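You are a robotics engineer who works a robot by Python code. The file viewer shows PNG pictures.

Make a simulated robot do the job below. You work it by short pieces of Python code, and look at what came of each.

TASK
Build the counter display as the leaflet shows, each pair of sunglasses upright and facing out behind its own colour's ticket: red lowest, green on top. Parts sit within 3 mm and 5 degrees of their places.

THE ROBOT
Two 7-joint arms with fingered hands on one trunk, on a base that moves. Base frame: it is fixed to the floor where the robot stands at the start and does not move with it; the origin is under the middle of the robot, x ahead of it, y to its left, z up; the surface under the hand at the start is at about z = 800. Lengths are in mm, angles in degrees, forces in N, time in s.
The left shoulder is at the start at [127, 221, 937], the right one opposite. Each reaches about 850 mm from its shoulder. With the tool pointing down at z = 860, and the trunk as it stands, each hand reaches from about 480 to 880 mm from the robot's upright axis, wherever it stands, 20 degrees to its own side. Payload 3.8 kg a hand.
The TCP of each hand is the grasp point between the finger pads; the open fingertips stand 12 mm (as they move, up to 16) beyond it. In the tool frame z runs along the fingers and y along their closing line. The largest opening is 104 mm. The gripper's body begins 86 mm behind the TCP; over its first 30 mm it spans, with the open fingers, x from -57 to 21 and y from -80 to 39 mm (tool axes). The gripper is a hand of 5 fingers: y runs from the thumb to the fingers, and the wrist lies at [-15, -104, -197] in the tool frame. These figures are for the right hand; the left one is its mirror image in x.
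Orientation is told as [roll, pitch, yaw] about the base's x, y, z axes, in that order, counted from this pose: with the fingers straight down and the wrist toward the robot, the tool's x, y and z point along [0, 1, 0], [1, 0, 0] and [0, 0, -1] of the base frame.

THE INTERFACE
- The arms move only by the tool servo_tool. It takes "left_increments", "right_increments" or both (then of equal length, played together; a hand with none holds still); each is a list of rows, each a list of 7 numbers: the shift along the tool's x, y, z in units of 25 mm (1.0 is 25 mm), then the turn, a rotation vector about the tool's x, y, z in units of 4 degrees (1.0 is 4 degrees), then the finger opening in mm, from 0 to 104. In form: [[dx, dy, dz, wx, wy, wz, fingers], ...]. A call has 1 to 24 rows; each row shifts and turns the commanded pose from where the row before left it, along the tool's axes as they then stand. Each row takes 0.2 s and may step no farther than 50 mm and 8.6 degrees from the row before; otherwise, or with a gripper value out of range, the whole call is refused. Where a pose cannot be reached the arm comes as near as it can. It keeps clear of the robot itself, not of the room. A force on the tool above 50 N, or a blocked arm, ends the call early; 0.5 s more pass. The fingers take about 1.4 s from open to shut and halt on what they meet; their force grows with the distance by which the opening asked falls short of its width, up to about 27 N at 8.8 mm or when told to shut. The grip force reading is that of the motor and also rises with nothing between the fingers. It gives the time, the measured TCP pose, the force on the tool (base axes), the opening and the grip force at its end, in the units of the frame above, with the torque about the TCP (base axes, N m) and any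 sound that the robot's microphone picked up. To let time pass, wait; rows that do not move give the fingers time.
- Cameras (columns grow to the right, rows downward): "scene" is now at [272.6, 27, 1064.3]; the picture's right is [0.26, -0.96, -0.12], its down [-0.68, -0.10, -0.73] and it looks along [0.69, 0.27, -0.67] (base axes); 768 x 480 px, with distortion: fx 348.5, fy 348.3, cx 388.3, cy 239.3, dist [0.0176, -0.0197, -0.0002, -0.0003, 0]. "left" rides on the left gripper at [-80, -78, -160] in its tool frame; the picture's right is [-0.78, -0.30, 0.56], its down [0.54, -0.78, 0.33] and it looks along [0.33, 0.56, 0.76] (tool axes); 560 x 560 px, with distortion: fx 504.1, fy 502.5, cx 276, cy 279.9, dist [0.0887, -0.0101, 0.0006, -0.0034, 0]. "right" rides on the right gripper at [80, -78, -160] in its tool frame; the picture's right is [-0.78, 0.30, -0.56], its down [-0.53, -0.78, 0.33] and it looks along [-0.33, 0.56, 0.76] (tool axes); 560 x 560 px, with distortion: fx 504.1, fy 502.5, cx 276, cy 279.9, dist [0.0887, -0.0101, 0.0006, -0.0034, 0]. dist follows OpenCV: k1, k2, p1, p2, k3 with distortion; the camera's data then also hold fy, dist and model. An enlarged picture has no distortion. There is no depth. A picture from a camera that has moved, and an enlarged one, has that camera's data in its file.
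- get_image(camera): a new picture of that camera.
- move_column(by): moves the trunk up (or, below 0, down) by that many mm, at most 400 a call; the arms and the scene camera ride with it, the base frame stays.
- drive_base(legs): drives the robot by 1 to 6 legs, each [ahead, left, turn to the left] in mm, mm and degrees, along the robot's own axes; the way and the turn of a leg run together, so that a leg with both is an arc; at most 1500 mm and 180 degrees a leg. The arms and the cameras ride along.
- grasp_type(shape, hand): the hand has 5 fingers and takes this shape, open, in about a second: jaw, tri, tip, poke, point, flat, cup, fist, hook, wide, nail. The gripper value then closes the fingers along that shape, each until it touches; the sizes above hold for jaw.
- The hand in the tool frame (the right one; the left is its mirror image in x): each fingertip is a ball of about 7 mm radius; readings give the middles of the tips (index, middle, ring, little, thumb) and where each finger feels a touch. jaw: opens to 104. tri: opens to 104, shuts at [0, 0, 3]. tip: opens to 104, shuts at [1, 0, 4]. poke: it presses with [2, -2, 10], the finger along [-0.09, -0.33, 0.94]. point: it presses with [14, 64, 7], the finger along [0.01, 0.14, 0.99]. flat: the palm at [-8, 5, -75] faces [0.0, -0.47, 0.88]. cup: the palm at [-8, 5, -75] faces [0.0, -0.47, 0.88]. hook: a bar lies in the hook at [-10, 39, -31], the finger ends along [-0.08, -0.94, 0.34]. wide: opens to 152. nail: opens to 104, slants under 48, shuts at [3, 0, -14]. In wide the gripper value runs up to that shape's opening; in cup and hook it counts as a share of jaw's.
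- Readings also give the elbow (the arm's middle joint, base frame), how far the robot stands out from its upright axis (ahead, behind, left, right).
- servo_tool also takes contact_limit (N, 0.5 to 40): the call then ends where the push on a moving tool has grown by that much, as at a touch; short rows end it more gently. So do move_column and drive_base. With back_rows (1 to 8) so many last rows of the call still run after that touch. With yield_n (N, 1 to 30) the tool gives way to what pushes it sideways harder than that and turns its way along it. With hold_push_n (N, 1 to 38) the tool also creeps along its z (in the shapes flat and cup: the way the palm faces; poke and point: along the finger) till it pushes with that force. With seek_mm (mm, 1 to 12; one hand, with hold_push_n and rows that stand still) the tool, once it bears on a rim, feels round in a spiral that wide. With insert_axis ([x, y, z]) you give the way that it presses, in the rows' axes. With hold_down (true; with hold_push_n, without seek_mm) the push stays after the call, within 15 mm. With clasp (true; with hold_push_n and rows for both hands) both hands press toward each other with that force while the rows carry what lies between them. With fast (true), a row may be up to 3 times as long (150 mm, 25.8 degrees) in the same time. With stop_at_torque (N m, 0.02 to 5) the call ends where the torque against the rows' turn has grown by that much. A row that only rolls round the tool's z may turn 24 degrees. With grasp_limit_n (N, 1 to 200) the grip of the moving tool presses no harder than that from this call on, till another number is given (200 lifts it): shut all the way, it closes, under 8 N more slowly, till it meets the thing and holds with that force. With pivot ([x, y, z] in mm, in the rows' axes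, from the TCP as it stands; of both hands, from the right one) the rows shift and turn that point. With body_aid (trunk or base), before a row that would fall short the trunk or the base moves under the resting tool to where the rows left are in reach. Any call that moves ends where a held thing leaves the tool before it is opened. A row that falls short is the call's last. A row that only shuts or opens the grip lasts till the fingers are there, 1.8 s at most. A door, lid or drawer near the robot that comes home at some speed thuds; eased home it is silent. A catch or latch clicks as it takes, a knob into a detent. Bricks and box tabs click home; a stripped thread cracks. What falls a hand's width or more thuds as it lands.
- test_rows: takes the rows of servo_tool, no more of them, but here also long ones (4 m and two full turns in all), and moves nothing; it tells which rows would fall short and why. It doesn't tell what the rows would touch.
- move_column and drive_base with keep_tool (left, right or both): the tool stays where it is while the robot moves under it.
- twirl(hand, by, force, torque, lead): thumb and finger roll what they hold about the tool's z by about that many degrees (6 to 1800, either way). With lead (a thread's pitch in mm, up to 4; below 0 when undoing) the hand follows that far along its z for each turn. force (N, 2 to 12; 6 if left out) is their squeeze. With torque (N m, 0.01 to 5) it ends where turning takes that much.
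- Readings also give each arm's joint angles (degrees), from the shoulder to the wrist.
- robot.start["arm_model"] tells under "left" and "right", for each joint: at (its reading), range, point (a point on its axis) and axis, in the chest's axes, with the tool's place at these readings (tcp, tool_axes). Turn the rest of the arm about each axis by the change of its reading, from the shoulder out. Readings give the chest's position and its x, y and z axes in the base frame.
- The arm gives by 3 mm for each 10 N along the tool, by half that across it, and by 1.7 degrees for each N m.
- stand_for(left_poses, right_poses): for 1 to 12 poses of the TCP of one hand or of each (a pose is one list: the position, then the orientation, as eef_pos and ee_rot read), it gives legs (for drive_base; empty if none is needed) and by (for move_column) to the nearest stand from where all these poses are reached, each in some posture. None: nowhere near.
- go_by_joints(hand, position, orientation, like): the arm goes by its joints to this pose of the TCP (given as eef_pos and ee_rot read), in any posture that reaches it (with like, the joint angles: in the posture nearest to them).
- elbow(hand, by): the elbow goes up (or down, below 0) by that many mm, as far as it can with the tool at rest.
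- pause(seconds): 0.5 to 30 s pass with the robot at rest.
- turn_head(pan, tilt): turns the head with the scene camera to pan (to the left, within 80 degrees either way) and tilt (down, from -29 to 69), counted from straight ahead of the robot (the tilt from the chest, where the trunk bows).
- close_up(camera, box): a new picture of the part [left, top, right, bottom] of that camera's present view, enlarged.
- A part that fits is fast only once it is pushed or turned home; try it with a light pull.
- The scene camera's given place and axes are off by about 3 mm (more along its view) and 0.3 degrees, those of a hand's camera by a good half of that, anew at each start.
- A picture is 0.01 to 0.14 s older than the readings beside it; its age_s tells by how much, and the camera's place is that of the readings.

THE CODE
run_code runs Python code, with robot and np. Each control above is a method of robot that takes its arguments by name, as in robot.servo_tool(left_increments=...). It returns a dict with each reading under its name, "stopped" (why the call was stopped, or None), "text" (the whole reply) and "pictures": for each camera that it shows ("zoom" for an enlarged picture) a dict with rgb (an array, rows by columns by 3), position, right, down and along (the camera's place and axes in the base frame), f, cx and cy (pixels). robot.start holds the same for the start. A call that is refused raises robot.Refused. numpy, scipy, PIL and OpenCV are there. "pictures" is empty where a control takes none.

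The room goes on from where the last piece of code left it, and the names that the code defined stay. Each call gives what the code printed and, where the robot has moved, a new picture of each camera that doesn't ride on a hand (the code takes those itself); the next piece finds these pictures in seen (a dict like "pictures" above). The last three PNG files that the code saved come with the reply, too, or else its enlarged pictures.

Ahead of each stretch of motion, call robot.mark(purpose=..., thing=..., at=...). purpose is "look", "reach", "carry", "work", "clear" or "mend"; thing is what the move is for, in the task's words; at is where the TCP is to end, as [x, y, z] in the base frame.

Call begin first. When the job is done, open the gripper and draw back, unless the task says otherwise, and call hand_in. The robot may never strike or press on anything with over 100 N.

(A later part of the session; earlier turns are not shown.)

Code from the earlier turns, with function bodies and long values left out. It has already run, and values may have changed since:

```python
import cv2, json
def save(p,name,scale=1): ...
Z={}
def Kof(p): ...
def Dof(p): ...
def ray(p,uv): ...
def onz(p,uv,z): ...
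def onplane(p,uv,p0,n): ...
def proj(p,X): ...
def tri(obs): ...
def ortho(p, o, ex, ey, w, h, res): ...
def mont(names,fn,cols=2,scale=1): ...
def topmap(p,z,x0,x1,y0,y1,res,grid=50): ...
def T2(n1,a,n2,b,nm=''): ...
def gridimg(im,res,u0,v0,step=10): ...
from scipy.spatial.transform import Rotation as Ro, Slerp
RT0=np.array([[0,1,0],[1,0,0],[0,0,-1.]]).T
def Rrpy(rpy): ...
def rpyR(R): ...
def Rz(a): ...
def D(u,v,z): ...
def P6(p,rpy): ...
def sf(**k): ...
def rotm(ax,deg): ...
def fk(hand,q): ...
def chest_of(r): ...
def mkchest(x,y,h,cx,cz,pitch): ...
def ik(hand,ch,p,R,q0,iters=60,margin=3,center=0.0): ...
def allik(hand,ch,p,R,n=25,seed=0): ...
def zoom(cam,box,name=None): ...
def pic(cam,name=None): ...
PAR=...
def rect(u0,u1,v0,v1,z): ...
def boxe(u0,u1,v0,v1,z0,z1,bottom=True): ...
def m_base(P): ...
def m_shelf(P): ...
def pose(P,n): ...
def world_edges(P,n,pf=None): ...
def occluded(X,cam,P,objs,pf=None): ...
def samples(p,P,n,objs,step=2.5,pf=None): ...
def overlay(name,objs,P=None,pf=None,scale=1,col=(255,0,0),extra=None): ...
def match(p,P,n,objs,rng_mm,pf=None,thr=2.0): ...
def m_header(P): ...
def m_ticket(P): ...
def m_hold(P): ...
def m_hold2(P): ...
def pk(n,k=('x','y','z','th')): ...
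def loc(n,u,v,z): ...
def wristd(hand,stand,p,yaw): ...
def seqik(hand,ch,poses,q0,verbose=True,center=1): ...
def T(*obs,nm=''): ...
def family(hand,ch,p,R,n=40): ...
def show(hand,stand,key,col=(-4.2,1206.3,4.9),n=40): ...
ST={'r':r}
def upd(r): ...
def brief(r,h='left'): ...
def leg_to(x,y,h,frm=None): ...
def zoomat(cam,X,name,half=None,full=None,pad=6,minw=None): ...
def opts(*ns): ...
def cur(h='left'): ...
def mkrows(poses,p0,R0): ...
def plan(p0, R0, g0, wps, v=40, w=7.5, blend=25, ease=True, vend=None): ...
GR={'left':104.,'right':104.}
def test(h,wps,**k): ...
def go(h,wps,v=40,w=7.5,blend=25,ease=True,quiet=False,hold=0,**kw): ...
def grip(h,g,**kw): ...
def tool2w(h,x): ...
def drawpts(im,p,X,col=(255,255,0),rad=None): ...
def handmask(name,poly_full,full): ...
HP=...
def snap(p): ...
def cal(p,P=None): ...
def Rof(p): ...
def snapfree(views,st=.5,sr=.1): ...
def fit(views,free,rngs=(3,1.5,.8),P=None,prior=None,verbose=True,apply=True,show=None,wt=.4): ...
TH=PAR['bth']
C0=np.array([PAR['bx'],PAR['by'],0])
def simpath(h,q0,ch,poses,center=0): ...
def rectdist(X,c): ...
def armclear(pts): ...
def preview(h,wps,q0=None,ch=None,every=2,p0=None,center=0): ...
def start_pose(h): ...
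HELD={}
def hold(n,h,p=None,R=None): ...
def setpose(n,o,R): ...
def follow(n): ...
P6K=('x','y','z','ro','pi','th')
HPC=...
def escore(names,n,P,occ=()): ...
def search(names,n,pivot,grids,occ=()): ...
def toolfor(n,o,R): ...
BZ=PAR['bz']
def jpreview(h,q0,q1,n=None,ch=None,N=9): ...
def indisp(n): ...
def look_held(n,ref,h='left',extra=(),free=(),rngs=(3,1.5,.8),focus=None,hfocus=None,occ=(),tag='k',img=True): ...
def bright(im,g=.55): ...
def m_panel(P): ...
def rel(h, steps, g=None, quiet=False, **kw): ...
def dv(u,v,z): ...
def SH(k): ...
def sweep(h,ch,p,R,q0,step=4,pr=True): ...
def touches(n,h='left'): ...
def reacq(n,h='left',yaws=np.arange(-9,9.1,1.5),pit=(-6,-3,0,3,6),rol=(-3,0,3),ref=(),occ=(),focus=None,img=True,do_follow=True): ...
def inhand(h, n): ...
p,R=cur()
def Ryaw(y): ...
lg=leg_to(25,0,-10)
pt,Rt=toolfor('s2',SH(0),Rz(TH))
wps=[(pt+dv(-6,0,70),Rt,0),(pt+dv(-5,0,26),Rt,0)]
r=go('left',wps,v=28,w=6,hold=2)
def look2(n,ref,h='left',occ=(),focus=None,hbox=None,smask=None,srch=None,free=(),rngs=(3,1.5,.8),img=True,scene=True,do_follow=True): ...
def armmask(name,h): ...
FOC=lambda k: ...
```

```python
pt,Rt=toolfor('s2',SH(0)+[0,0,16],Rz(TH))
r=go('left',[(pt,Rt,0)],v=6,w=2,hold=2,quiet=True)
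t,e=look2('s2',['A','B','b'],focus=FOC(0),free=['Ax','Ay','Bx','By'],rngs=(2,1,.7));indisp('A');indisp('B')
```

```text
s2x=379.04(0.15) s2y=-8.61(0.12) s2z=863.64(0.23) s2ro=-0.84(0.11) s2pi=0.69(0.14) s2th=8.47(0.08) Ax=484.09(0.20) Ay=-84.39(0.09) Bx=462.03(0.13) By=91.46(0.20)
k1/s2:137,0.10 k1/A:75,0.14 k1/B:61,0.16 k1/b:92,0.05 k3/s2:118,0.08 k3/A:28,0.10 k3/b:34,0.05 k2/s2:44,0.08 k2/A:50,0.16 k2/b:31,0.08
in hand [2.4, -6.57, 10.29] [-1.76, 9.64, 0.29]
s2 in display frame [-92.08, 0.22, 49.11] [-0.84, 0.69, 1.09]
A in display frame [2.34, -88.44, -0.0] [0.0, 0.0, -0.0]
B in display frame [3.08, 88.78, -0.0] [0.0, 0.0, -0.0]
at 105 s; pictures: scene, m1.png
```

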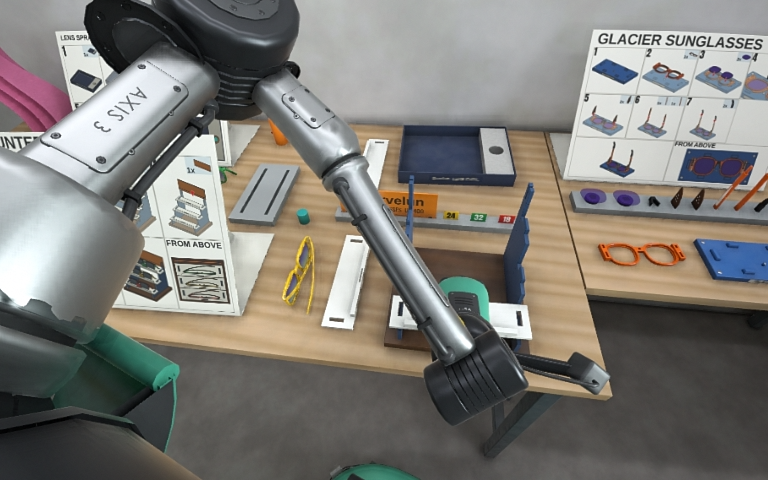

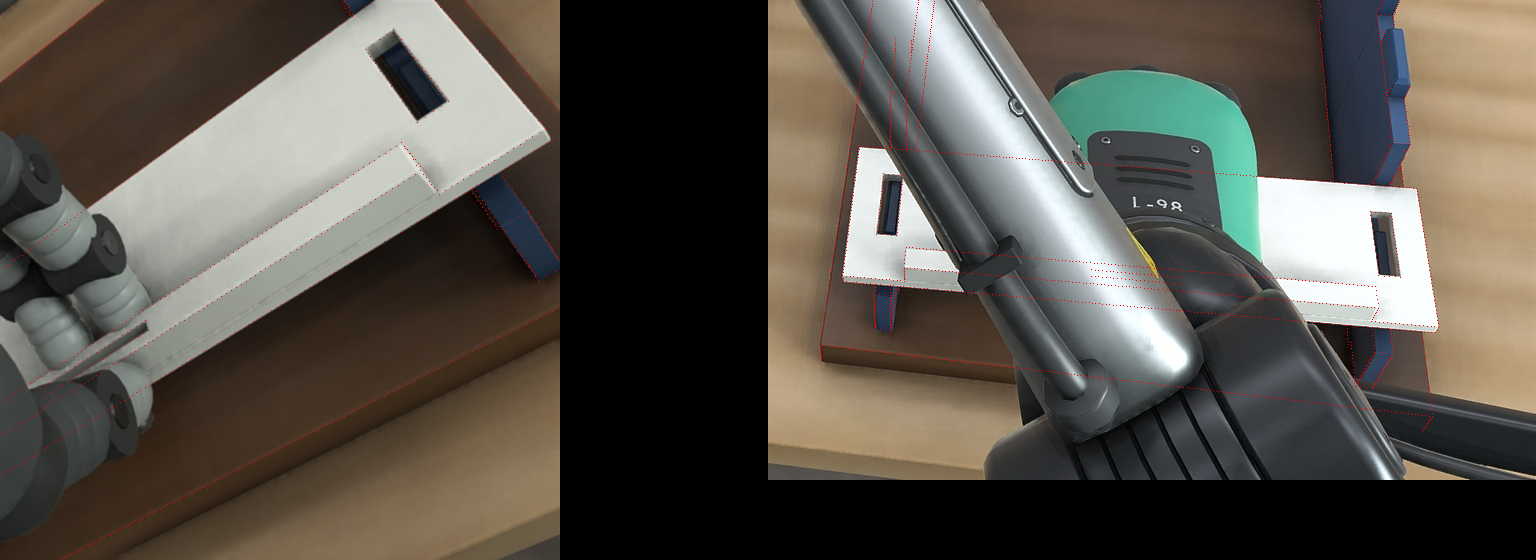

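```python
def SHT(k):
    a=loc('A',-63.2+56*k,0,30+48*k+4.2);b=loc('B',-63.2+56*k,0,30+48*k+4.2);d=b-a;th=np.degrees(np.arctan2(d[1],d[0]))-90
    return (a+b)/2-Rz(th)@[30.2,0,0],Rz(th)
o,Rr=SHT(0);pt,Rt=toolfor('s2',o+[0,0,13],Rr)
r=go('left',[(pt,Rt,0)],v=6,w=2,quiet=True)
r=rel('left',[dv(0,0,-2.5)]*7,contact_limit=2.5)
t,e=look2('s2',['A','B','b'],focus=FOC(0),rngs=(4,2,1,.7))
```

```text
stop: stopped in row 6 (left hand): the force on the tool changed by as much as was asked; the commanded pose now lies on the row's line, as far along as the tool got | pos [385.4, -7.6, 861.2] [1.7, -10.1, 6.7] F [-0.5, -0.3, -1.4] T [-0.02, 0.02, 0.0] gap 4.8 grip 10.8 
   q [104.4, 14.2, -130.8, 129.7, 40.9, -92.5, 143.5] elbow [391.1, 206.1, 1236.7] base [24.6, -3.9, -10.0] chest [19.7, 1.0, 1209.0]
   >> left_touch: [[-9.2, 3.0, 2.2], [8.9, 3.4, 3.1], -, -, [-0.4, -5.5, 4.0]]
   >> left joints allow a turn about the tool's z of: [90.0, -50.0]
   >> stops so far: 1
   >> stopped in row 6 (left hand): the force on the tool changed by as much as was asked; the commanded pose now lies on the row's line, as far along as the tool got
   moved [ -1.2   0.2 -12.5]
s2x=380.26(0.14) s2y=-8.62(0.07) s2z=850.62(0.22) s2ro=0.17(0.11) s2pi=0.02(0.14) s2th=7.57(0.07)
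k1/s2:123,0.09 k1/A:77,0.13 k1/B:31,0.15 k1/b:96,0.12 k3/s2:103,0.05 k3/A:28,0.12 k3/b:31,0.08 k2/s2:41,0.06 k2/A:57,0.19 k2/b:37,0.75
in hand [2.51, -7.09, 10.04] [-1.68, 9.84, 0.34]
s2 in display frame [-90.88, 0.05, 36.09] [0.17, 0.02, 0.18]
at 107 s; pictures: scene, m1.png
```

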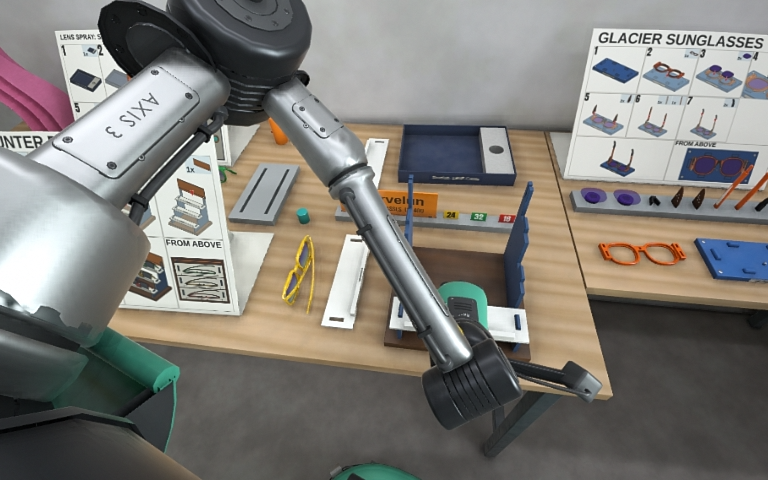

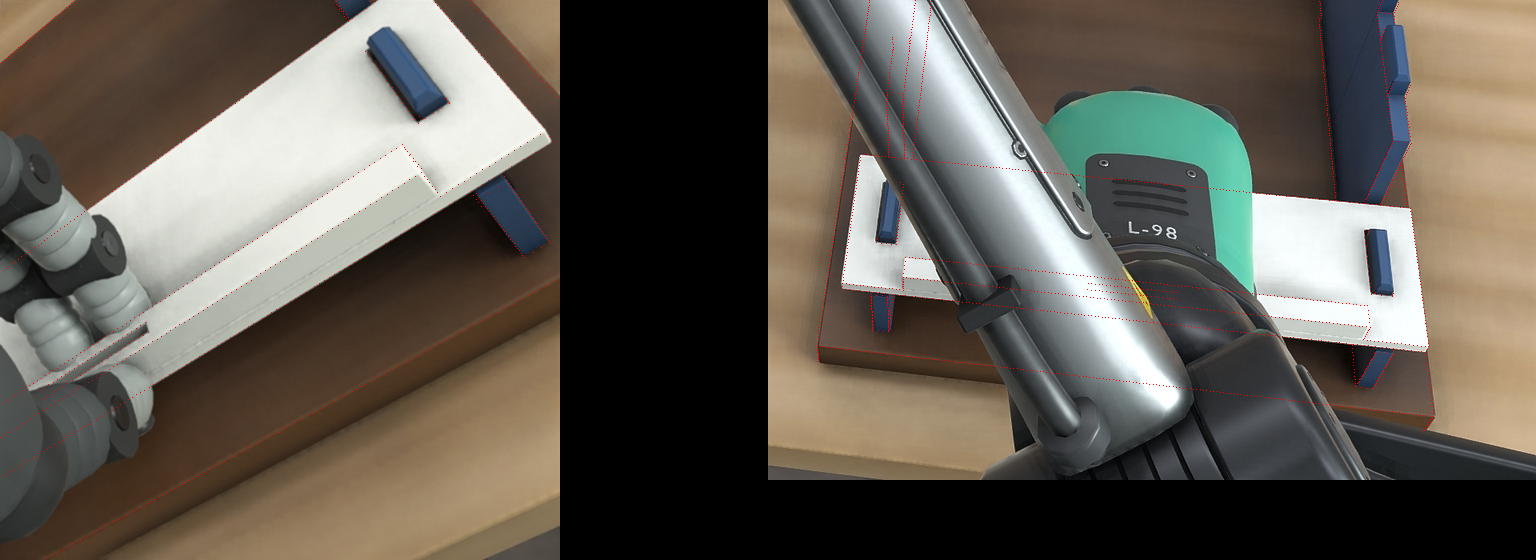

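```python
robot.mark(purpose='work',thing='first shelf, press home',at=[float(x) for x in cur()[0]-[0,0,2]])
r=rel('left',[dv(0,0,-1.5)]*3+[dv(0,0,0)]*2,contact_limit=8)
t,e=look2('s2',['A','B','b'],focus=FOC(0),rngs=(2,1,.7),img=False)
R1=Rrpy((0,6,PAR['s1th']-180));g1=loc('s1',4,0,13)
ch=chest_of(ST['r']);p,R=cur()
wps=[(p+dv(-10,0,100),R,20),(np.array([420,90,1030]),Rrpy((0,0,-40)),20),(g1+[-10,0,160],R1,20),(g1,R1,14)]
q=preview('left',wps,every=2)
x=sweep('left',ch,g1,R1,q)
```

```text
stop: None | pos [384.8, -5.3, 860.9] [1.6, -10.2, 6.7] F [-0.8, -1.7, 5.1] T [0.01, -0.02, 0.0] gap 5.4 grip 9.6 
   q [104.1, 14.2, -131.0, 129.6, 40.4, -92.6, 143.7] elbow [388.0, 210.9, 1232.4] base [24.6, -4.0, -10.0] chest [19.3, 0.9, 1209.0]
   >> left_touch: [[-10.3, 4.1, 5.5], [7.7, 4.6, 4.9], -, -, [0.2, -4.9, 4.7]]
   >> left joints allow a turn about the tool's z of: [90.0, -50.0]
   >> stops so far: 1
   moved [-0.3  2.4 -0.3]
s2x=380.32(0.13) s2y=-8.58(0.07) s2z=849.86(0.22) s2ro=0.30(0.10) s2pi=-0.27(0.14) s2th=7.58(0.07)
k1/s2:122,0.09 k1/A:79,0.09 k1/B:31,0.10 k1/b:98,0.10 k3/s2:102,0.05 k3/A:29,0.15 k3/b:31,0.07 k2/s2:46,0.06 k2/A:61,0.25 k2/b:41,0.54
in hand [2.53, -7.21, 9.74] [-1.32, 9.75, 0.36]
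s2 in display frame [-90.82, 0.08, 35.33] [0.3, -0.27, 0.19]
[382.  -6. 900.] [ 109.   17. -127.  134.   45.  -94.  141.] e0 elb [ 385.  222. 1258.] [271. 271. 306. 271.]
[378.   0. 965.] [ 117.   24. -120.  141.   53.  -93.  133.] e0 elb [ 371.  261. 1299.] [290. 290. 316. 290.]
[392.  29. 987.] [ 101.   47. -103.  143.   47.  -91.   98.] e17 elb [ 347.  363. 1225.] [218. 218. 240. 218.]
[ 406.   59. 1008.] [  25.   28.  -23.  143.   27. -111.   29.] e18 elb [236. 315. 969.] [187. 187. 211. 187.]
[ 419.   89. 1026.] [  20.   19.   -4.  143.   37. -114.    4.] e0 elb [213. 286. 947.] [204. 204. 213. 204.]
[ 434.  119. 1012.] [  19.   22.    3.  136.   50. -113.  -12.] e0 elb [212. 303. 952.] [202. 190. 190. 202.]
[448. 149. 994.] [  20.   25.    7.  127.   60. -113.  -28.] e0 elb [215. 321. 961.] [199. 168. 168. 185.]
[462. 175. 969.] [  21.   29.    7.  118.   65. -113.  -44.] e0 elb [218. 335. 969.] [198. 150. 141. 148.]
[467. 177. 895.] [  13.   28.    5.  113.   60. -104.  -53.] e0 elb [186. 337. 956.] [220. 151. 119. 122.]
[472. 177. 816.] [  8.  26.   2. 105.  56. -95. -62.] e0 elb [163. 331. 946.] [235. 150. 101. 105.]
    [  14.   -2.   21.  105.   28. -112.  -82.] elb [169. 197. 922.] [269. 194. 112. 112.]
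    [   9.   17.    8.  105.   48. -101.  -67.] elb [161. 290. 931.] [237. 158. 108. 110.]
    [  9.  40.  -7. 105.  67. -83. -56.] elb [174. 386. 983.] [235. 149.  91.  97.]
    [ 17.  58. -27. 105.  81. -67. -51.] elb [ 200.  439. 1051.] [238. 151.  83.  90.]
    [ 36.  68. -52. 105.  91. -55. -50.] elb [ 223.  456. 1105.] [241. 153.  82.  88.]
    [ 58.  72. -78. 105.  97. -48. -50.] elb [ 240.  459. 1140.] [244. 155.  82.  88.]
    [  80.   72. -104.  105.  104.  -42.  -52.] elb [ 254.  457. 1170.] [246. 157.  83.  89.]
    [ 102.   68. -130.  105.  114.  -35.  -56.] elb [ 272.  447. 1203.] [250. 159.  86.  91.]
    [ 112.   64. -143.  105.  122.  -30.  -61.] elb [ 284.  437. 1226.] [255. 162.  88.  94.]
at 108 s; pictures: scene, 303_zoom.png, 305_zoom.png
```

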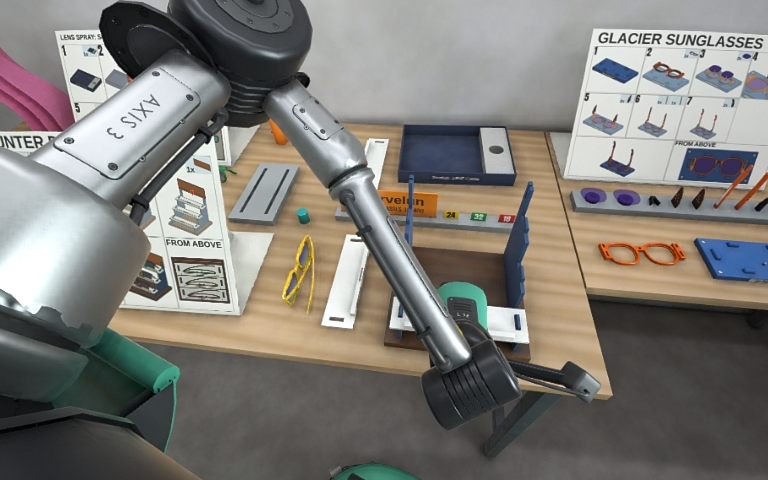

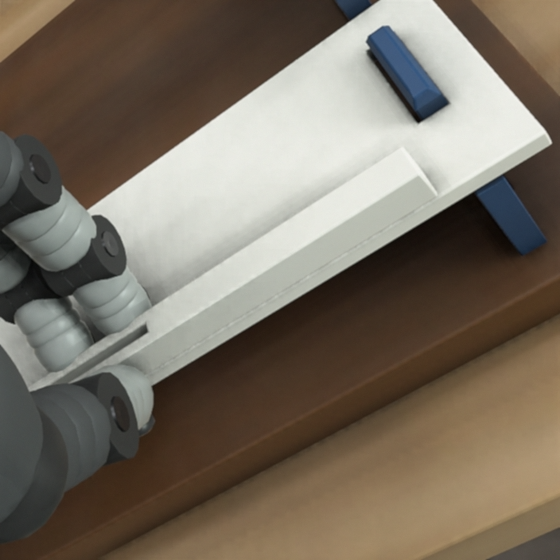

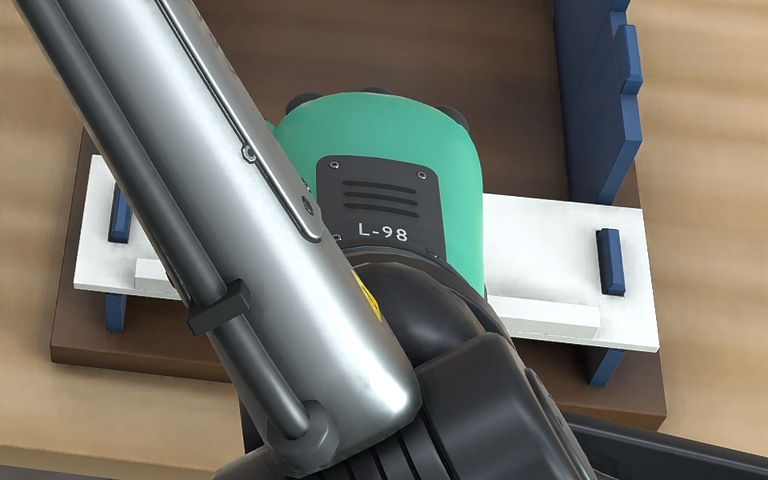

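```python
wps=[(p+dv(-3,0,70),R,20),(np.array([440,-10,1010]),Rrpy((0,-4,-20)),20),(np.array([490,70,1040]),Rrpy((0,3,-65)),20),(g1+[0,0,190],R1,20),(g1+[0,0,30],R1,18)]
q=preview('left',wps+[(g1,R1,14)],every=2)
Rrev=Rrpy((0,6,TH-180));pm1=SH(1)+dv(4,0,13)
wps2=[(g1+[0,0,210],R1,0),(np.array([450,70,1050]),Rrpy((0,6,-125)),0),(pm1+dv(-10,0,110),Rrev,0),(pm1,Rrev,0)]
q=preview('left',wps2,q0=q,every=2)
```

```text
[384.  -6. 899.] [ 109.   17. -127.  134.   45.  -94.  141.] e0 elb [ 385.  223. 1258.] [270. 270. 305. 270.]
[399.  -7. 955.] [ 118.   26. -123.  139.   49.  -86.  127.] e0 elb [ 368.  273. 1300.] [287. 287. 304. 287.]
[430.  -9. 996.] [ 126.   39. -123.  137.   53.  -68.  104.] e0 elb [ 338.  334. 1320.] [302. 293. 295. 297.]
[ 450.    6. 1016.] [ 131.   49. -125.  135.   61.  -54.   78.] e0 elb [ 310.  381. 1317.] [311. 284. 284. 292.]
[ 466.   32. 1026.] [ 134.   56. -128.  130.   76.  -44.   46.] e0 elb [ 287.  412. 1307.] [313. 274. 270. 277.]
[ 482.   57. 1035.] [ 133.   61. -127.  123.   98.  -44.   10.] e0 elb [ 277.  426. 1294.] [308. 263. 252. 257.]
[ 484.  104. 1029.] [ 130.   67. -125.  118.  111.  -51.  -19.] e0 elb [ 260.  447. 1270.] [300. 247. 223. 227.]
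[ 473.  170. 1002.] [ 128.   77. -126.  116.  115.  -59.  -42.] e0 elb [ 229.  471. 1241.] [302. 234. 180. 182.]
[472. 177. 931.] [ 121.   76. -130.  114.  113.  -50.  -48.] e0 elb [ 237.  469. 1230.] [290. 208. 130. 132.]
[472. 177. 855.] [ 111.   70. -133.  109.  114.  -39.  -53.] e0 elb [ 261.  455. 1219.] [267. 177.  98. 102.]
[472. 177. 816.] [ 105.   67. -134.  105.  116.  -34.  -57.] e0 elb [ 275.  445. 1209.] [251. 160.  86.  92.]
[472. 177. 855.] [ 111.   70. -134.  109.  114.  -39.  -53.] e0 elb [ 261.  455. 1219.] [267. 177.  98. 102.]
[472. 177. 931.] [ 121.   76. -131.  114.  113.  -50.  -48.] e0 elb [ 237.  468. 1230.] [290. 209. 130. 132.]
[ 472.  177. 1007.] [ 129.   78. -126.  115.  116.  -61.  -44.] e0 elb [ 225.  473. 1240.] [304. 236. 181. 183.]
[ 466.  150. 1032.] [ 129.   72. -123.  113.  123.  -65.  -51.] e0 elb [ 247.  458. 1258.] [300. 243. 208. 211.]
[ 459.  114. 1040.] [ 126.   63. -120.  110.  130.  -67.  -62.] e0 elb [ 278.  432. 1275.] [293. 243. 226. 229.]
[ 452.   78. 1048.] [ 123.   54. -116.  106.  134.  -71.  -71.] e0 elb [ 307.  400. 1286.] [286. 246. 243. 247.]
[ 445.   53. 1043.] [ 120.   47. -114.  102.  137.  -76.  -82.] e0 elb [ 330.  370. 1288.] [277. 248. 248. 254.]
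[ 439.   31. 1034.] [ 117.   40. -112.   99.  137.  -80.  -92.] e0 elb [ 349.  338. 1286.] [268. 254. 254. 258.]
[ 433.   10. 1025.] [ 114.   34. -110.   95.  136.  -85. -102.] e0 elb [ 364.  305. 1283.] [264. 260. 267. 262.]
[432.  -2. 986.] [ 110.   29. -112.   92.  133.  -85. -109.] e0 elb [ 375.  282. 1266.] [253. 251. 263. 252.]
[439.  -1. 910.] [ 103.   27. -115.   88.  129.  -79. -113.] e0 elb [ 383.  270. 1231.] [227. 224. 235. 227.]
at 108 s; pictures: none, as the robot has not moved
```

```python
robot.mark(purpose='clear',thing='first shelf',at=[float(x) for x in p+[0,0,70]])
r=rel('left',[dv(0,0,1.5),dv(0,0,1)],g=[6,20],quiet=True);r=grip('left',20)
robot.mark(purpose='reach',thing='second shelf',at=[float(x) for x in g1])
R1=Rrpy((0,5,PAR['s1th']-180))
wps=[(p+dv(-3,0,70),R,20),(np.array([440,-10,1010]),Rrpy((0,-4,-20)),20),(np.array([490,70,1040]),Rrpy((0,3,-65)),20),(g1+[0,0,190],R1,20),(g1+[0,0,20],R1,20)]
r=go('left',wps,v=45,w=8,hold=1)
F=pic('left','k1');handmask('k1',HP,F);zoom('left',[200,200,560,560],'k3');handmask('k3',HP,F);S=pic('scene');zoomat('scene',opts('s1','b','A','B'),'k2',full=S);armmask('k2','left')
vs=[('k1',['s1','b'],['B']),('k3',['s1'],[]),('k2',['s1','b','A','B','s2'],[])];SP=snapfree(vs,.8,.15)
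fit(vs,pk('s2',('x','y','z','th','ro','pi'))+list(SP),prior=SP);indisp('s2');inhand('left','s1')
mont([overlay('k3',['s1']),overlay('k2',['s1','b','A','B','s2'])],'m1.png')
```

```text
stop: None | pos [385.8, -7.8, 860.3] [1.7, -10.1, 6.7] F [-0.1, 0.3, 0.4] T [-0.02, -0.04, 0.01] gap 20.7 grip 0.1 
   q [104.0, 14.1, -130.9, 129.4, 40.5, -92.5, 143.5] elbow [390.3, 207.8, 1231.3] base [24.6, -4.0, -10.0] chest [19.8, 1.1, 1209.0]
   >> left_touch: [[-12.9, 18.2, 12.2], -, -, -, -]
   >> left joints allow a turn about the tool's z of: [90.0, -50.0]
   >> stops so far: 1
   tips [[-9.2, 17.4, 3.0], [8.7, 17.3, 3.5], [24.4, -6.2, -57.3], [36.7, -8.3, -62.5], [0.4, -18.9, 3.2]]
stop: None | pos [472.0, 179.5, 836.1] [-0.3, 5.4, -82.5] F [0.0, -0.3, 0.2] T [0.01, -0.02, 0.03] gap 20.2 grip 0.0 
   q [98.9, 71.3, -122.9, 106.8, 111.5, -39.3, -54.5] elbow [260.6, 458.6, 1198.2] base [24.6, -3.9, -10.0] chest [19.4, -0.3, 1209.6]
   >> left joints allow a turn about the tool's z of: [150.0, -20.0]
   >> stops so far: 1
   off [-0.   2.1 -0.3]
s2x=379.60(0.20) s2y=-7.72(0.14) s2z=850.85(0.40) s2th=7.37(0.13) s2ro=0.00(0.25) s2pi=-0.05(0.16)
k1/s1:136,0.09 k1/b:50,0.09 k3/s1:121,0.15 k2/s1:145,0.15 k2/b:146,0.34 k2/A:228,0.40 k2/B:236,0.29 k2/s2:238,0.06
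s2 in display frame [-91.42, 1.03, 36.32] [0.0, -0.05, -0.02]
in hand [1.8, 4.76, 31.23] [-0.35, 5.63, 179.93]
at 114 s; pictures: scene, m1.png
```

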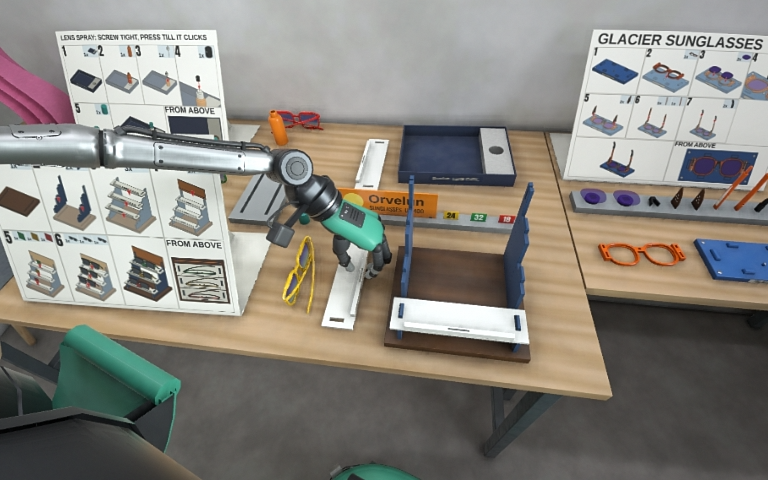

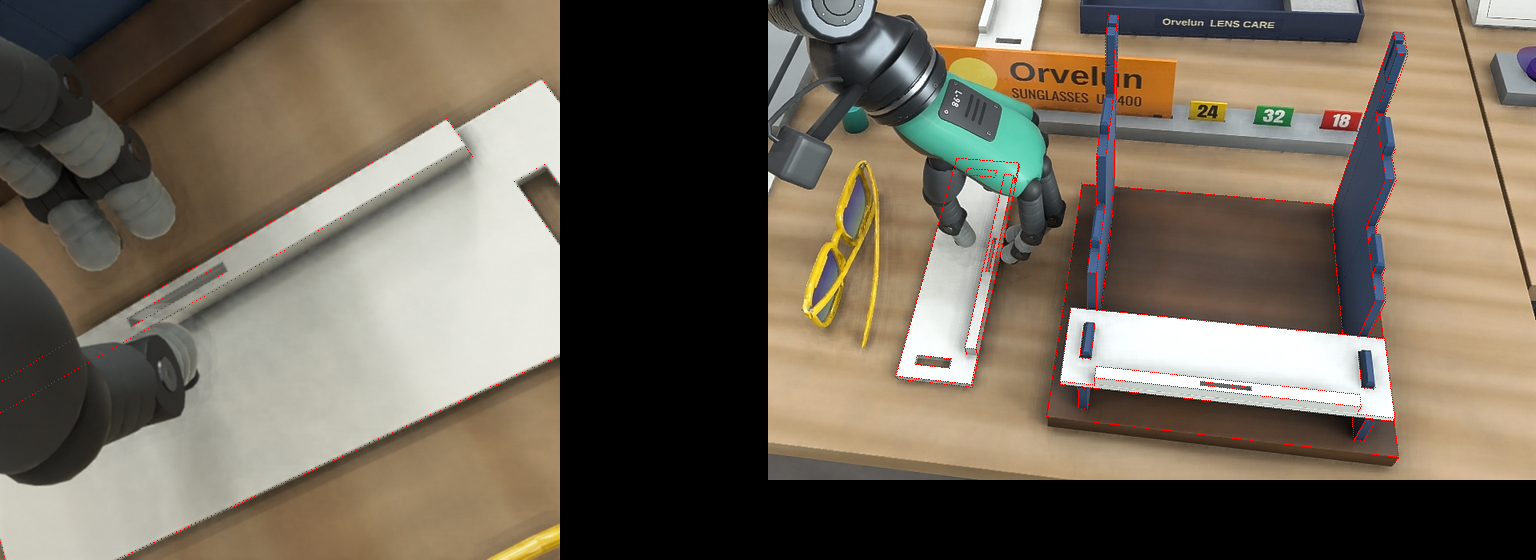

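```python
r=rel('left',[dv(0,.5,-6),dv(0,.3,-6),dv(0,0,-4)]+[dv(0,0,-1.5)]*7,g=[16,14]+[13]*8,contact_limit=3);print(r['left_fingertips'])
F=pic('left','k1');handmask('k1',HPC,F);zoom('left',[200,200,560,560],'k3');handmask('k3',HPC,F)
vs=[('k1',['s1','b'],['B']),('k3',['s1'],[])];SP=snapfree(vs,.8,.15);fit(vs,list(SP),prior=SP);inhand('left','s1')
```

```text
stop: stopped in row 8 (left hand): the force on the tool changed by as much as was asked; the commanded pose now lies on the row's line, as far along as the tool got | pos [473.6, 178.5, 814.7] [-0.2, 5.4, -82.5] F [-0.8, 0.1, 0.6] T [0.04, -0.01, 0.02] gap 13.0 grip 0.1 
   q [95.7, 69.6, -122.6, 104.5, 112.2, -36.8, -56.4] elbow [263.4, 450.2, 1193.4] base [24.6, -4.0, -10.0] chest [19.3, -0.5, 1209.5]
   >> left_touch: [-, -, -, -, [-4.6, -18.0, 11.8]]
   >> left joints allow a turn about the tool's z of: [150.0, -20.0]
   >> stops so far: 1
   >> stopped in row 8 (left hand): the force on the tool changed by as much as was asked; the commanded pose now lies on the row's line, as far along as the tool got
   moved [  1.5  -1.2 -21.4]
[[-9.2, 13.2, 5.0], [9.3, 13.6, 3.4], [25.3, -6.8, -54.6], [36.7, -8.3, -62.5], [0.1, -15.0, 3.5]]

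k1/s1:122,0.07 k1/b:45,0.18 k3/s1:100,0.13
in hand [1.1, 2.97, 11.13] [-0.35, 5.71, 179.95]
at 117 s; pictures: scene, 317_zoom.png
```

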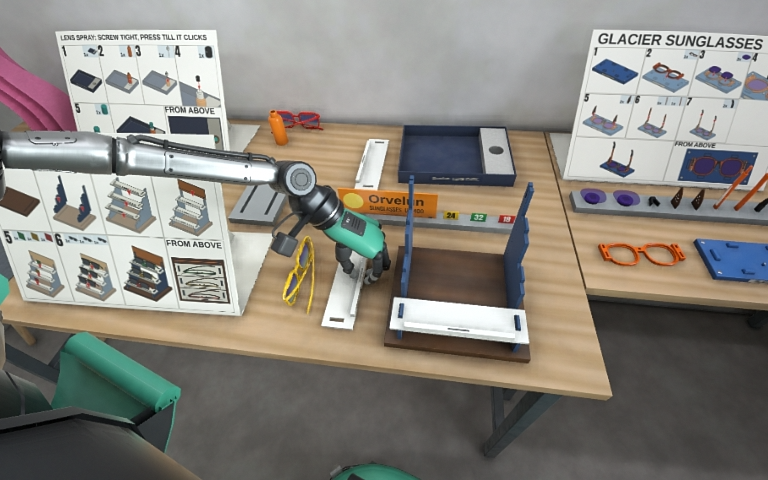

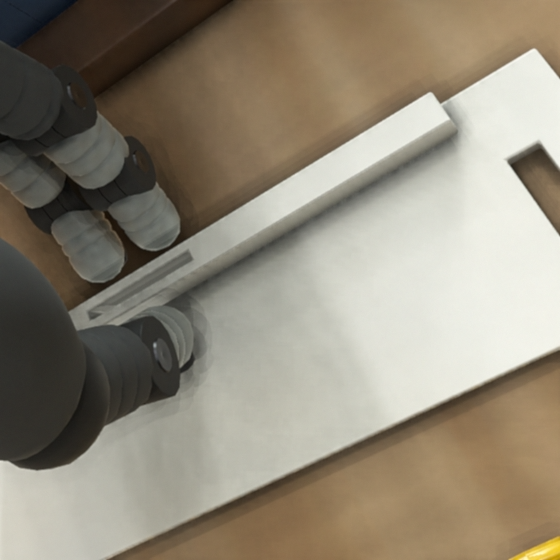

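```python
r=upd(robot.servo_tool(left_increments=[[0,0,0,0,0,0,12]]*2+[[0,0,0,0,0,0,0]]*3,hold_push_n=3,grasp_limit_n=10));GR['left']=0;brief(r);print(r['left_fingertips'])
hold('s1','left')
robot.mark(purpose='carry',thing='second shelf',at=[float(x) for x in SH(1)+dv(4,0,12)])
r=rel('left',[dv(0,0,4),dv(0,0,8),dv(0,0,8),dv(0,0,8),dv(0,0,4),dv(0,0,0)]);print(r['left_fingertips'])
t,e=look2('s1',['b'],occ=['B','s2'],srch=[(-3,0,3),(-4,-2,0,2,4),np.arange(-6,6.1,1.5)]);touches('s1')
```

```text
stop: None | pos [473.5, 179.3, 815.7] [-0.2, 5.4, -82.5] F [-0.5, 0.1, 2.2] T [-0.03, 0.04, 0.01] gap 3.6 grip 9.6 
   q [95.6, 69.8, -122.5, 104.5, 112.3, -36.9, -56.6] elbow [265.4, 451.5, 1194.4] base [24.6, -4.0, -10.0] chest [19.3, -0.6, 1209.5]
   >> left_touch: [[-9.0, 4.1, 4.2], [8.5, 4.0, 3.0], -, -, [-1.1, -5.8, 5.8]]
   >> left joints allow a turn about the tool's z of: [150.0, -20.0]
   >> stops so far: 1
[[-8.9, 8.5, 3.7], [8.3, 9.3, 4.1], [25.0, -7.1, -62.8], [35.3, -7.1, -67.3], [0.5, -9.3, 3.7]]
stop: None | pos [472.4, 179.8, 845.8] [-0.2, 5.3, -82.5] F [0.0, -0.5, -0.7] T [0.0, 0.01, 0.0] gap 3.6 grip 9.8 
   q [98.7, 72.8, -120.7, 107.7, 110.7, -41.3, -53.6] elbow [253.3, 460.5, 1199.2] base [24.6, -4.0, -10.0] chest [19.5, -0.4, 1209.5]
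   >> left_touch: [[-9.5, 4.4, 4.1], [7.7, 3.5, 4.2], -, -, [0.1, -4.1, 2.6]]
   >> left joints allow a turn about the tool's z of: [150.0, -180.0]
   >> stops so far: 1
   moved [-1.   0.6 30.1]
[[-8.9, 8.5, 3.7], [8.3, 9.3, 4.1], [24.5, -5.3, -65.0], [36.7, -5.0, -70.0], [0.5, -9.3, 3.7]]
[(np.float32(6.5489616), (0, -4, np.float64(1.5))), (np.float32(6.5676975), (3, 2, np.float64(0.0))), (np.float32(6.913005), (0, 2, np.float64(0.0)))]
s1x=471.96(0.17) s1y=173.44(0.11) s1z=834.19(0.25) s1ro=0.01(0.14) s1pi=0.08(0.25) s1th=97.35(0.08)
k1/s1:126,0.11 k1/b:54,0.11 k3/s1:86,0.12 k3/b:13,0.02 k2/s1:135,0.06 k2/b:51,0.12
in hand [0.62, 4.0, 11.25] [-0.29, 5.68, 179.8]
s1 in display frame [23.47, 168.81, 19.66] [0.01, 0.08, 89.97]
tips in part [[-1.9  7.6  7.2]
 [-2.6 -9.6  6.6]
 [15.8 -1.7  8.8]]
touch in part [[2.2, 8.3, 7.2], [3.2, -8.9, 7.1], [10.6, -1.3, 9.4]]
at 120 s; pictures: scene, m1.png
```

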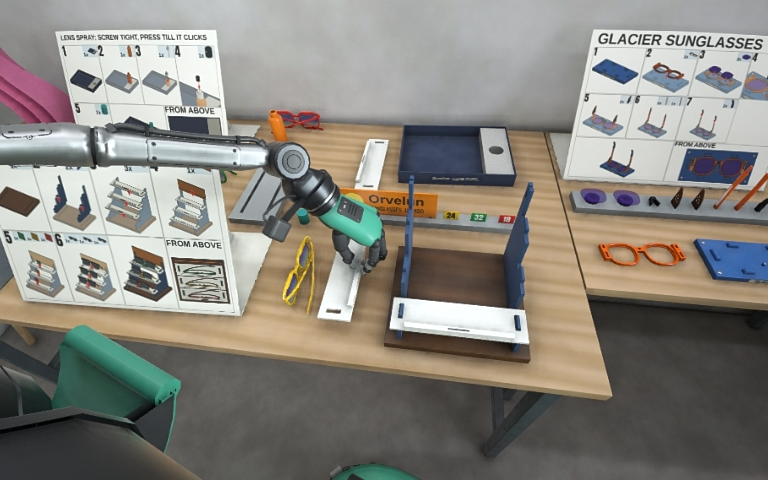

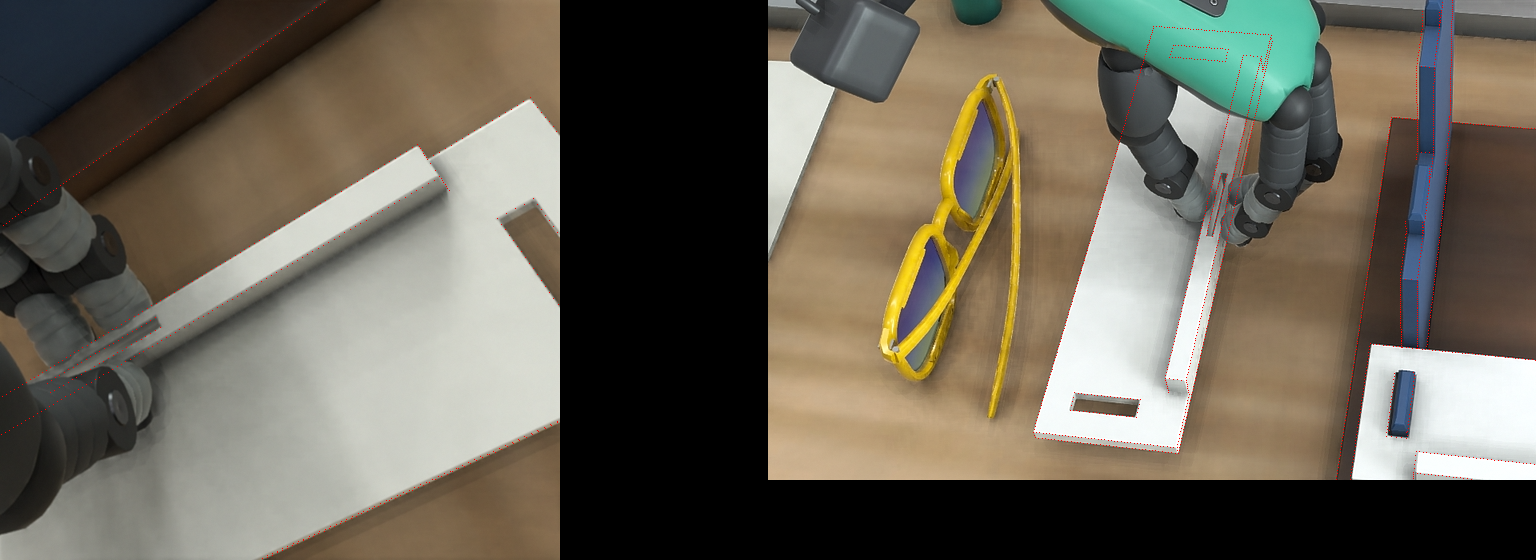

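```python
def holdcam(n,h='left'):
    # in-hand pose from the hand camera, so the TCP reading's noise enters only once
    q=cal(Z['k1']);o,R=pose(PAR,n);Rc=Rof(q)
    M=np.array([[-0.78,-0.30,0.56],[0.54,-0.78,0.33],[0.33,0.56,0.76]]) if h=='left' else np.array([[-0.78,0.30,-0.56],[-0.53,-0.78,0.33],[-0.33,0.56,0.76]])
    u,s,vt=np.linalg.svd(M);M=u@vt
    HELD[n]=(h,M.T@Rc@(o-q['position'])+np.array([-80 if h=='left' else 80,-78,-160]),HELD[n][2])
holdcam('s1')
o,Rr=SHT(1);pt,Rt=toolfor('s1',o,Rr);p,R=cur();e=rpyR(R);print(pt,rpyR(Rt))
wps=[(np.r_[p[:2],1030],R,0),(np.array([450,70,1045]),Ryaw(-125),0),(pt+dv(-12,0,115),Rt,0),(pt+dv(-7,0,70),Rt,0),(pt+dv(-5,0,26),Rt,0)]
test('left',wps)
r=go('left',wps,v=38,w=6,hold=2)
t,e=look2('s1',['A','B','b','s2'],focus=FOC(1),srch=[(-3,-1.5,0,1.5,3),(-3,0,3),np.arange(-3,3.1,1)],free=['s2x','s2y','s2z']);indisp('s2')
```

```text
[438.8  -0.2 908.3] [  -0.2    5.4 -172.7]
test: every row is in reach
left fingertips at the last pose, as now bent (base frame): [[424.0, 7.0, 932.0], [427.0, -10.0, 932.0], [436.0, -26.0, 1002.0], [437.0, -38.0, 1008.0], [443.0, 0.0, 934.0]]
stop: None | pos [435.6, 0.0, 935.7] [-0.1, 5.3, -172.6] F [-0.3, -1.2, -0.3] T [0.04, -0.02, 0.01] gap 3.8 grip 10.0 
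   q [98.7, 29.5, -105.7, 89.4, 124.6, -85.5, -108.6] elbow [382.9, 284.2, 1216.2] base [24.6, -4.0, -10.0] chest [19.3, 0.8, 1211.2]
   >> left_touch: [[-8.2, 4.0, 4.3], [8.8, 3.8, 3.4], -, -, [-0.3, -5.2, 3.3]]
   >> left joints allow a turn about the tool's z of: [90.0, -90.0]
   >> stops so far: 1
   off [1.8 0.8 1.4]
[(np.float32(9.872723), (-1.5, 3, np.float64(2.0))), (np.float32(10.192375), (-3, 3, np.float64(2.0))), (np.float32(10.296504), (-3, 0, np.float64(3.0)))]
s1x=429.07(0.19) s1y=-4.03(0.08) s1z=923.91(0.30) s1ro=-0.56(0.08) s1pi=0.29(0.18) s1th=7.51(0.06) s2x=378.56(0.18) s2y=-7.81(0.09) s2z=850.60(0.30)
k1/s1:118,0.15 k1/b:5,0.21 k1/s2:84,0.08 k3/s1:81,0.18 k3/b:3,0.06 k3/s2:84,0.12 k2/s1:182,0.05 k2/A:48,0.40 k2/B:90,0.13 k2/b:36,0.46 k2/s2:90,0.07
in hand [1.28, 3.82, 11.32] [-0.65, 5.52, -179.82]
s1 in display frame [-41.88, -1.67, 109.38] [-0.56, 0.29, 0.13]
s2 in display frame [-92.46, 1.07, 36.06] [0.0, -0.05, -0.02]
at 126 s; pictures: scene, m1.png
```

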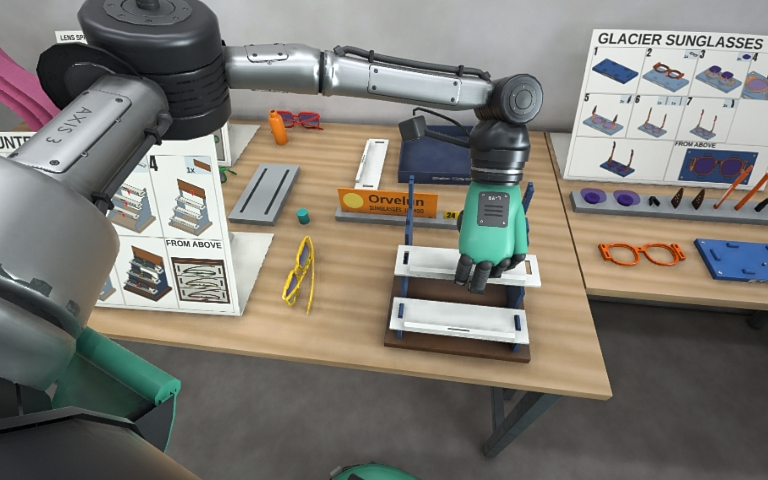

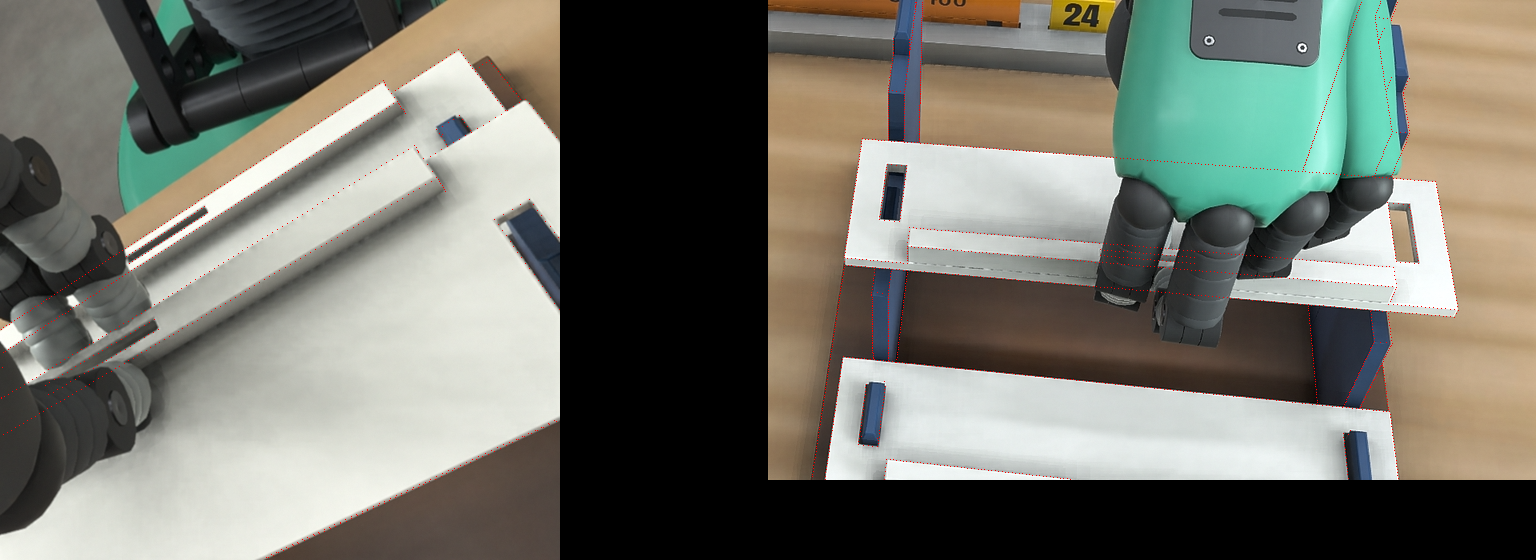

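```python
S=pic('scene')
zoomat('scene',[D(-90,88,845)],'n1',full=S,minw=64);zoomat('scene',[D(-90,-88,845)],'n2',full=S,minw=64);zoomat('scene',opts('b','s2'),'n3',full=S);armmask('n3','left')
zoomat('scene',opts('s1','A','B'),'n4',full=S);armmask('n4','left')
vs=[('k1',['s1','s2','B'],['b']),('k3',['s1','s2','B'],['b'])]+[(k,['s1','s2','A','B','b'],[]) for k in('k2','n1','n2','n3','n4')];SP=snapfree(vs,.8,.15)
fr=pk('s1',P6K)+pk('s2',('x','y','z','th'))+pk('b',('x','y','th'))+pk('A',('x','y','th','ro'))+pk('B',('x','y','th','ro'))
fit(vs,fr+list(SP),prior=SP,rngs=(2,1,.7))
for n in('A','B','s2','s1'): indisp(n)
mont([overlay('n1',['s1','s2','A','B','b']),overlay('n2',['s1','s2','A','B','b'])],'m1.png')
```

```text
s1x=430.14(0.63) s1y=-3.40(0.67) s1z=923.01(0.20) s1ro=-0.46(0.07) s1pi=0.22(0.11) s1th=7.48(0.10) s2x=379.77(0.67) s2y=-7.03(0.69) s2z=849.63(0.20) s2th=7.35(0.10) bx=469.68(0.69) by=3.96(0.75) bth=7.42(0.10) Ax=483.91(0.72) Ay=-82.44(0.79) Ath=7.80(0.18) Aro=0.34(0.16) Bx=461.27(0.69) By=91.60(0.74) Bth=7.29(0.10) Bro=-0.01(0.07)
k1/s1:121,0.16 k1/s2:81,0.07 k1/B:1,0.10 k3/s1:81,0.17 k3/s2:82,0.11 k3/B:1,0.26 k2/s1:181,0.04 k2/s2:90,0.06 k2/A:44,0.20 k2/B:92,0.12 k2/b:42,0.08 n1/s2:62,0.06 n1/B:33,0.10 n1/b:25,0.18 n2/s2:54,0.08 n2/A:32,0.12 n2/b:17,0.07 n3/s1:182,0.04 n3/s2:240,0.05 n3/A:73,0.17 n3/B:75,0.15 n3/b:96,0.07 n4/s1:180,0.09 n4/s2:240,0.08 n4/A:81,0.17 n4/B:192,0.12 n4/b:81,0.19
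A in display frame [2.96, -87.51, -0.0] [0.34, 0.0, 0.38]
B in display frame [2.97, 87.99, -0.0] [-0.01, 0.0, -0.12]
s2 in display frame [-90.58, 0.7, 35.09] [0.0, -0.05, -0.07]
s1 in display frame [-40.17, -2.2, 108.48] [-0.46, 0.22, 0.07]
at 126 s; pictures: m1.png
```

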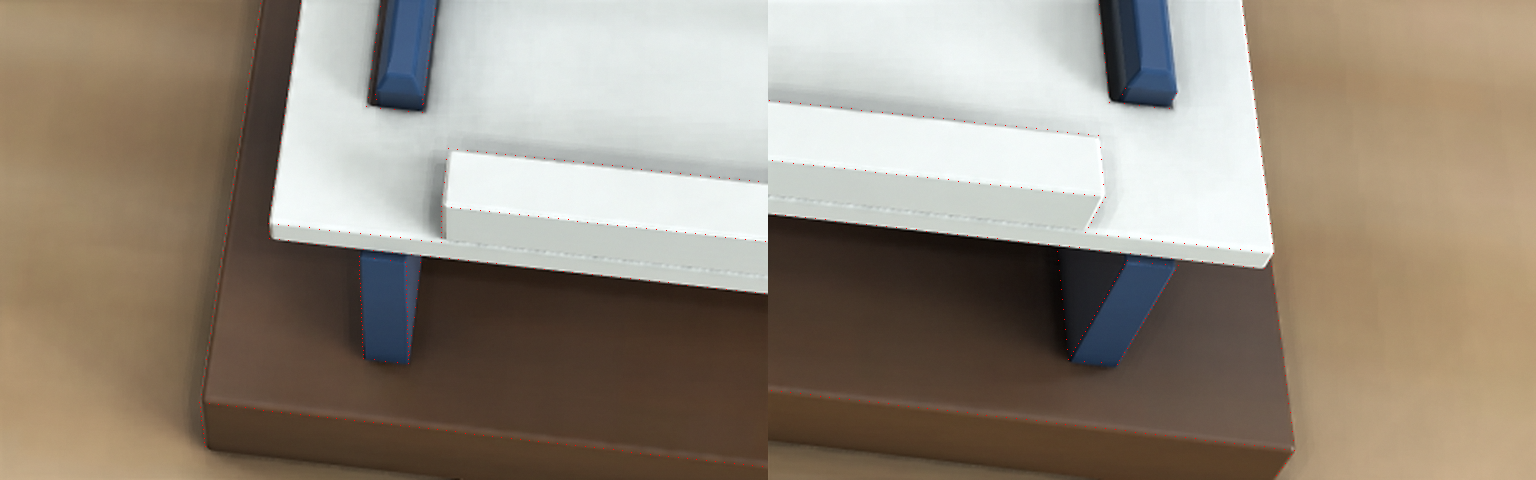

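```python
TH=PAR['bth'];C0=np.array([PAR['bx'],PAR['by'],0]);hold('s1','left')
def place_shelf(n,k,refs):
    o,Rr=SHT(k);o=o+[0,0,.7]
    pt,Rt=toolfor(n,o+[0,0,16],Rr);go('left',[(pt,Rt,0)],v=6,w=2,hold=2,quiet=True)
    t,e=look2(n,refs,focus=FOC(k),rngs=(2,1,.7),img=False)
    d=Rz(-TH)@(o-pose(PAR,n)[0]);print('to go',d)
    if np.abs(d[:2]).max()>2.5 or abs(e[2])>1.5: return
    pt,Rt=toolfor(n,o+[0,0,13],Rr);go('left',[(pt,Rt,0)],v=6,w=2,quiet=True)
    r=rel('left',[dv(0,0,-2.5)]*7,contact_limit=3)
    return look2(n,refs,focus=FOC(k),rngs=(4,2,1,.7))
place_shelf('s1',1,['A','B','b','s2'])
```

```text
s1x=434.22(0.13) s1y=-1.60(0.10) s1z=916.81(0.20) s1ro=0.65(0.14) s1pi=0.81(0.19) s1th=7.56(0.10)
k1/s1:52,0.25 k1/B:1,0.05 k1/b:6,0.43 k1/s2:85,0.08 k3/s1:35,0.18 k3/B:1,0.19 k3/b:5,0.20 k3/s2:87,0.11 k2/s1:183,0.12 k2/A:52,0.17 k2/B:91,0.06 k2/b:37,0.15 k2/s2:89,0.06
in hand [1.62, 4.51, 7.88] [0.38, 6.38, -179.74]
s1 in display frame [-35.89, -0.94, 102.28] [0.65, 0.81, 0.14]
to go [  1.5   0.9 -19.4]
stop: stopped in row 3 (left hand): the force on the tool changed by as much as was asked; the commanded pose now lies on the row's line, as far along as the tool got | pos [440.6, 2.5, 919.0] [0.2, 6.4, -172.7] F [-1.6, -0.5, -1.2] T [-0.01, 0.03, -0.02] gap 2.8 grip 9.8 
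   q [97.7, 29.6, -107.0, 88.9, 122.9, -83.5, -110.0] elbow [380.0, 280.2, 1210.4] base [24.6, -3.9, -10.0] chest [17.6, 1.2, 1211.0]
   >> left_touch: [[-8.1, 3.7, 4.0], [10.1, 3.7, 4.1], -, -, [-0.5, -4.2, 2.4]]
   >> left joints allow a turn about the tool's z of: [90.0, -90.0]
   >> stops so far: 1
   >> stopped in row 3 (left hand): the force on the tool changed by as much as was asked; the commanded pose now lies on the row's line, as far along as the tool got
   moved [-0.7  0.5 -1.6]
s1x=435.98(0.10) s1y=0.28(0.07) s1z=906.47(0.16) s1ro=1.60(0.08) s1pi=0.62(0.17) s1th=6.99(0.05)
k1/s1:119,0.17 k1/B:1,0.19 k1/b:7,0.28 k1/s2:92,0.09 k3/s1:85,0.19 k3/B:1,0.23 k3/b:6,0.24 k3/s2:93,0.14 k2/s1:170,0.04 k2/A:65,0.17 k2/B:89,0.18 k2/b:47,0.21 k2/s2:93,0.07
in hand [1.21, 3.91, 11.33] [1.64, 7.17, 179.69]
s1 in display frame [-33.89, 0.7, 91.94] [1.6, 0.62, -0.43]
at 129 s; pictures: scene, m1.png
```

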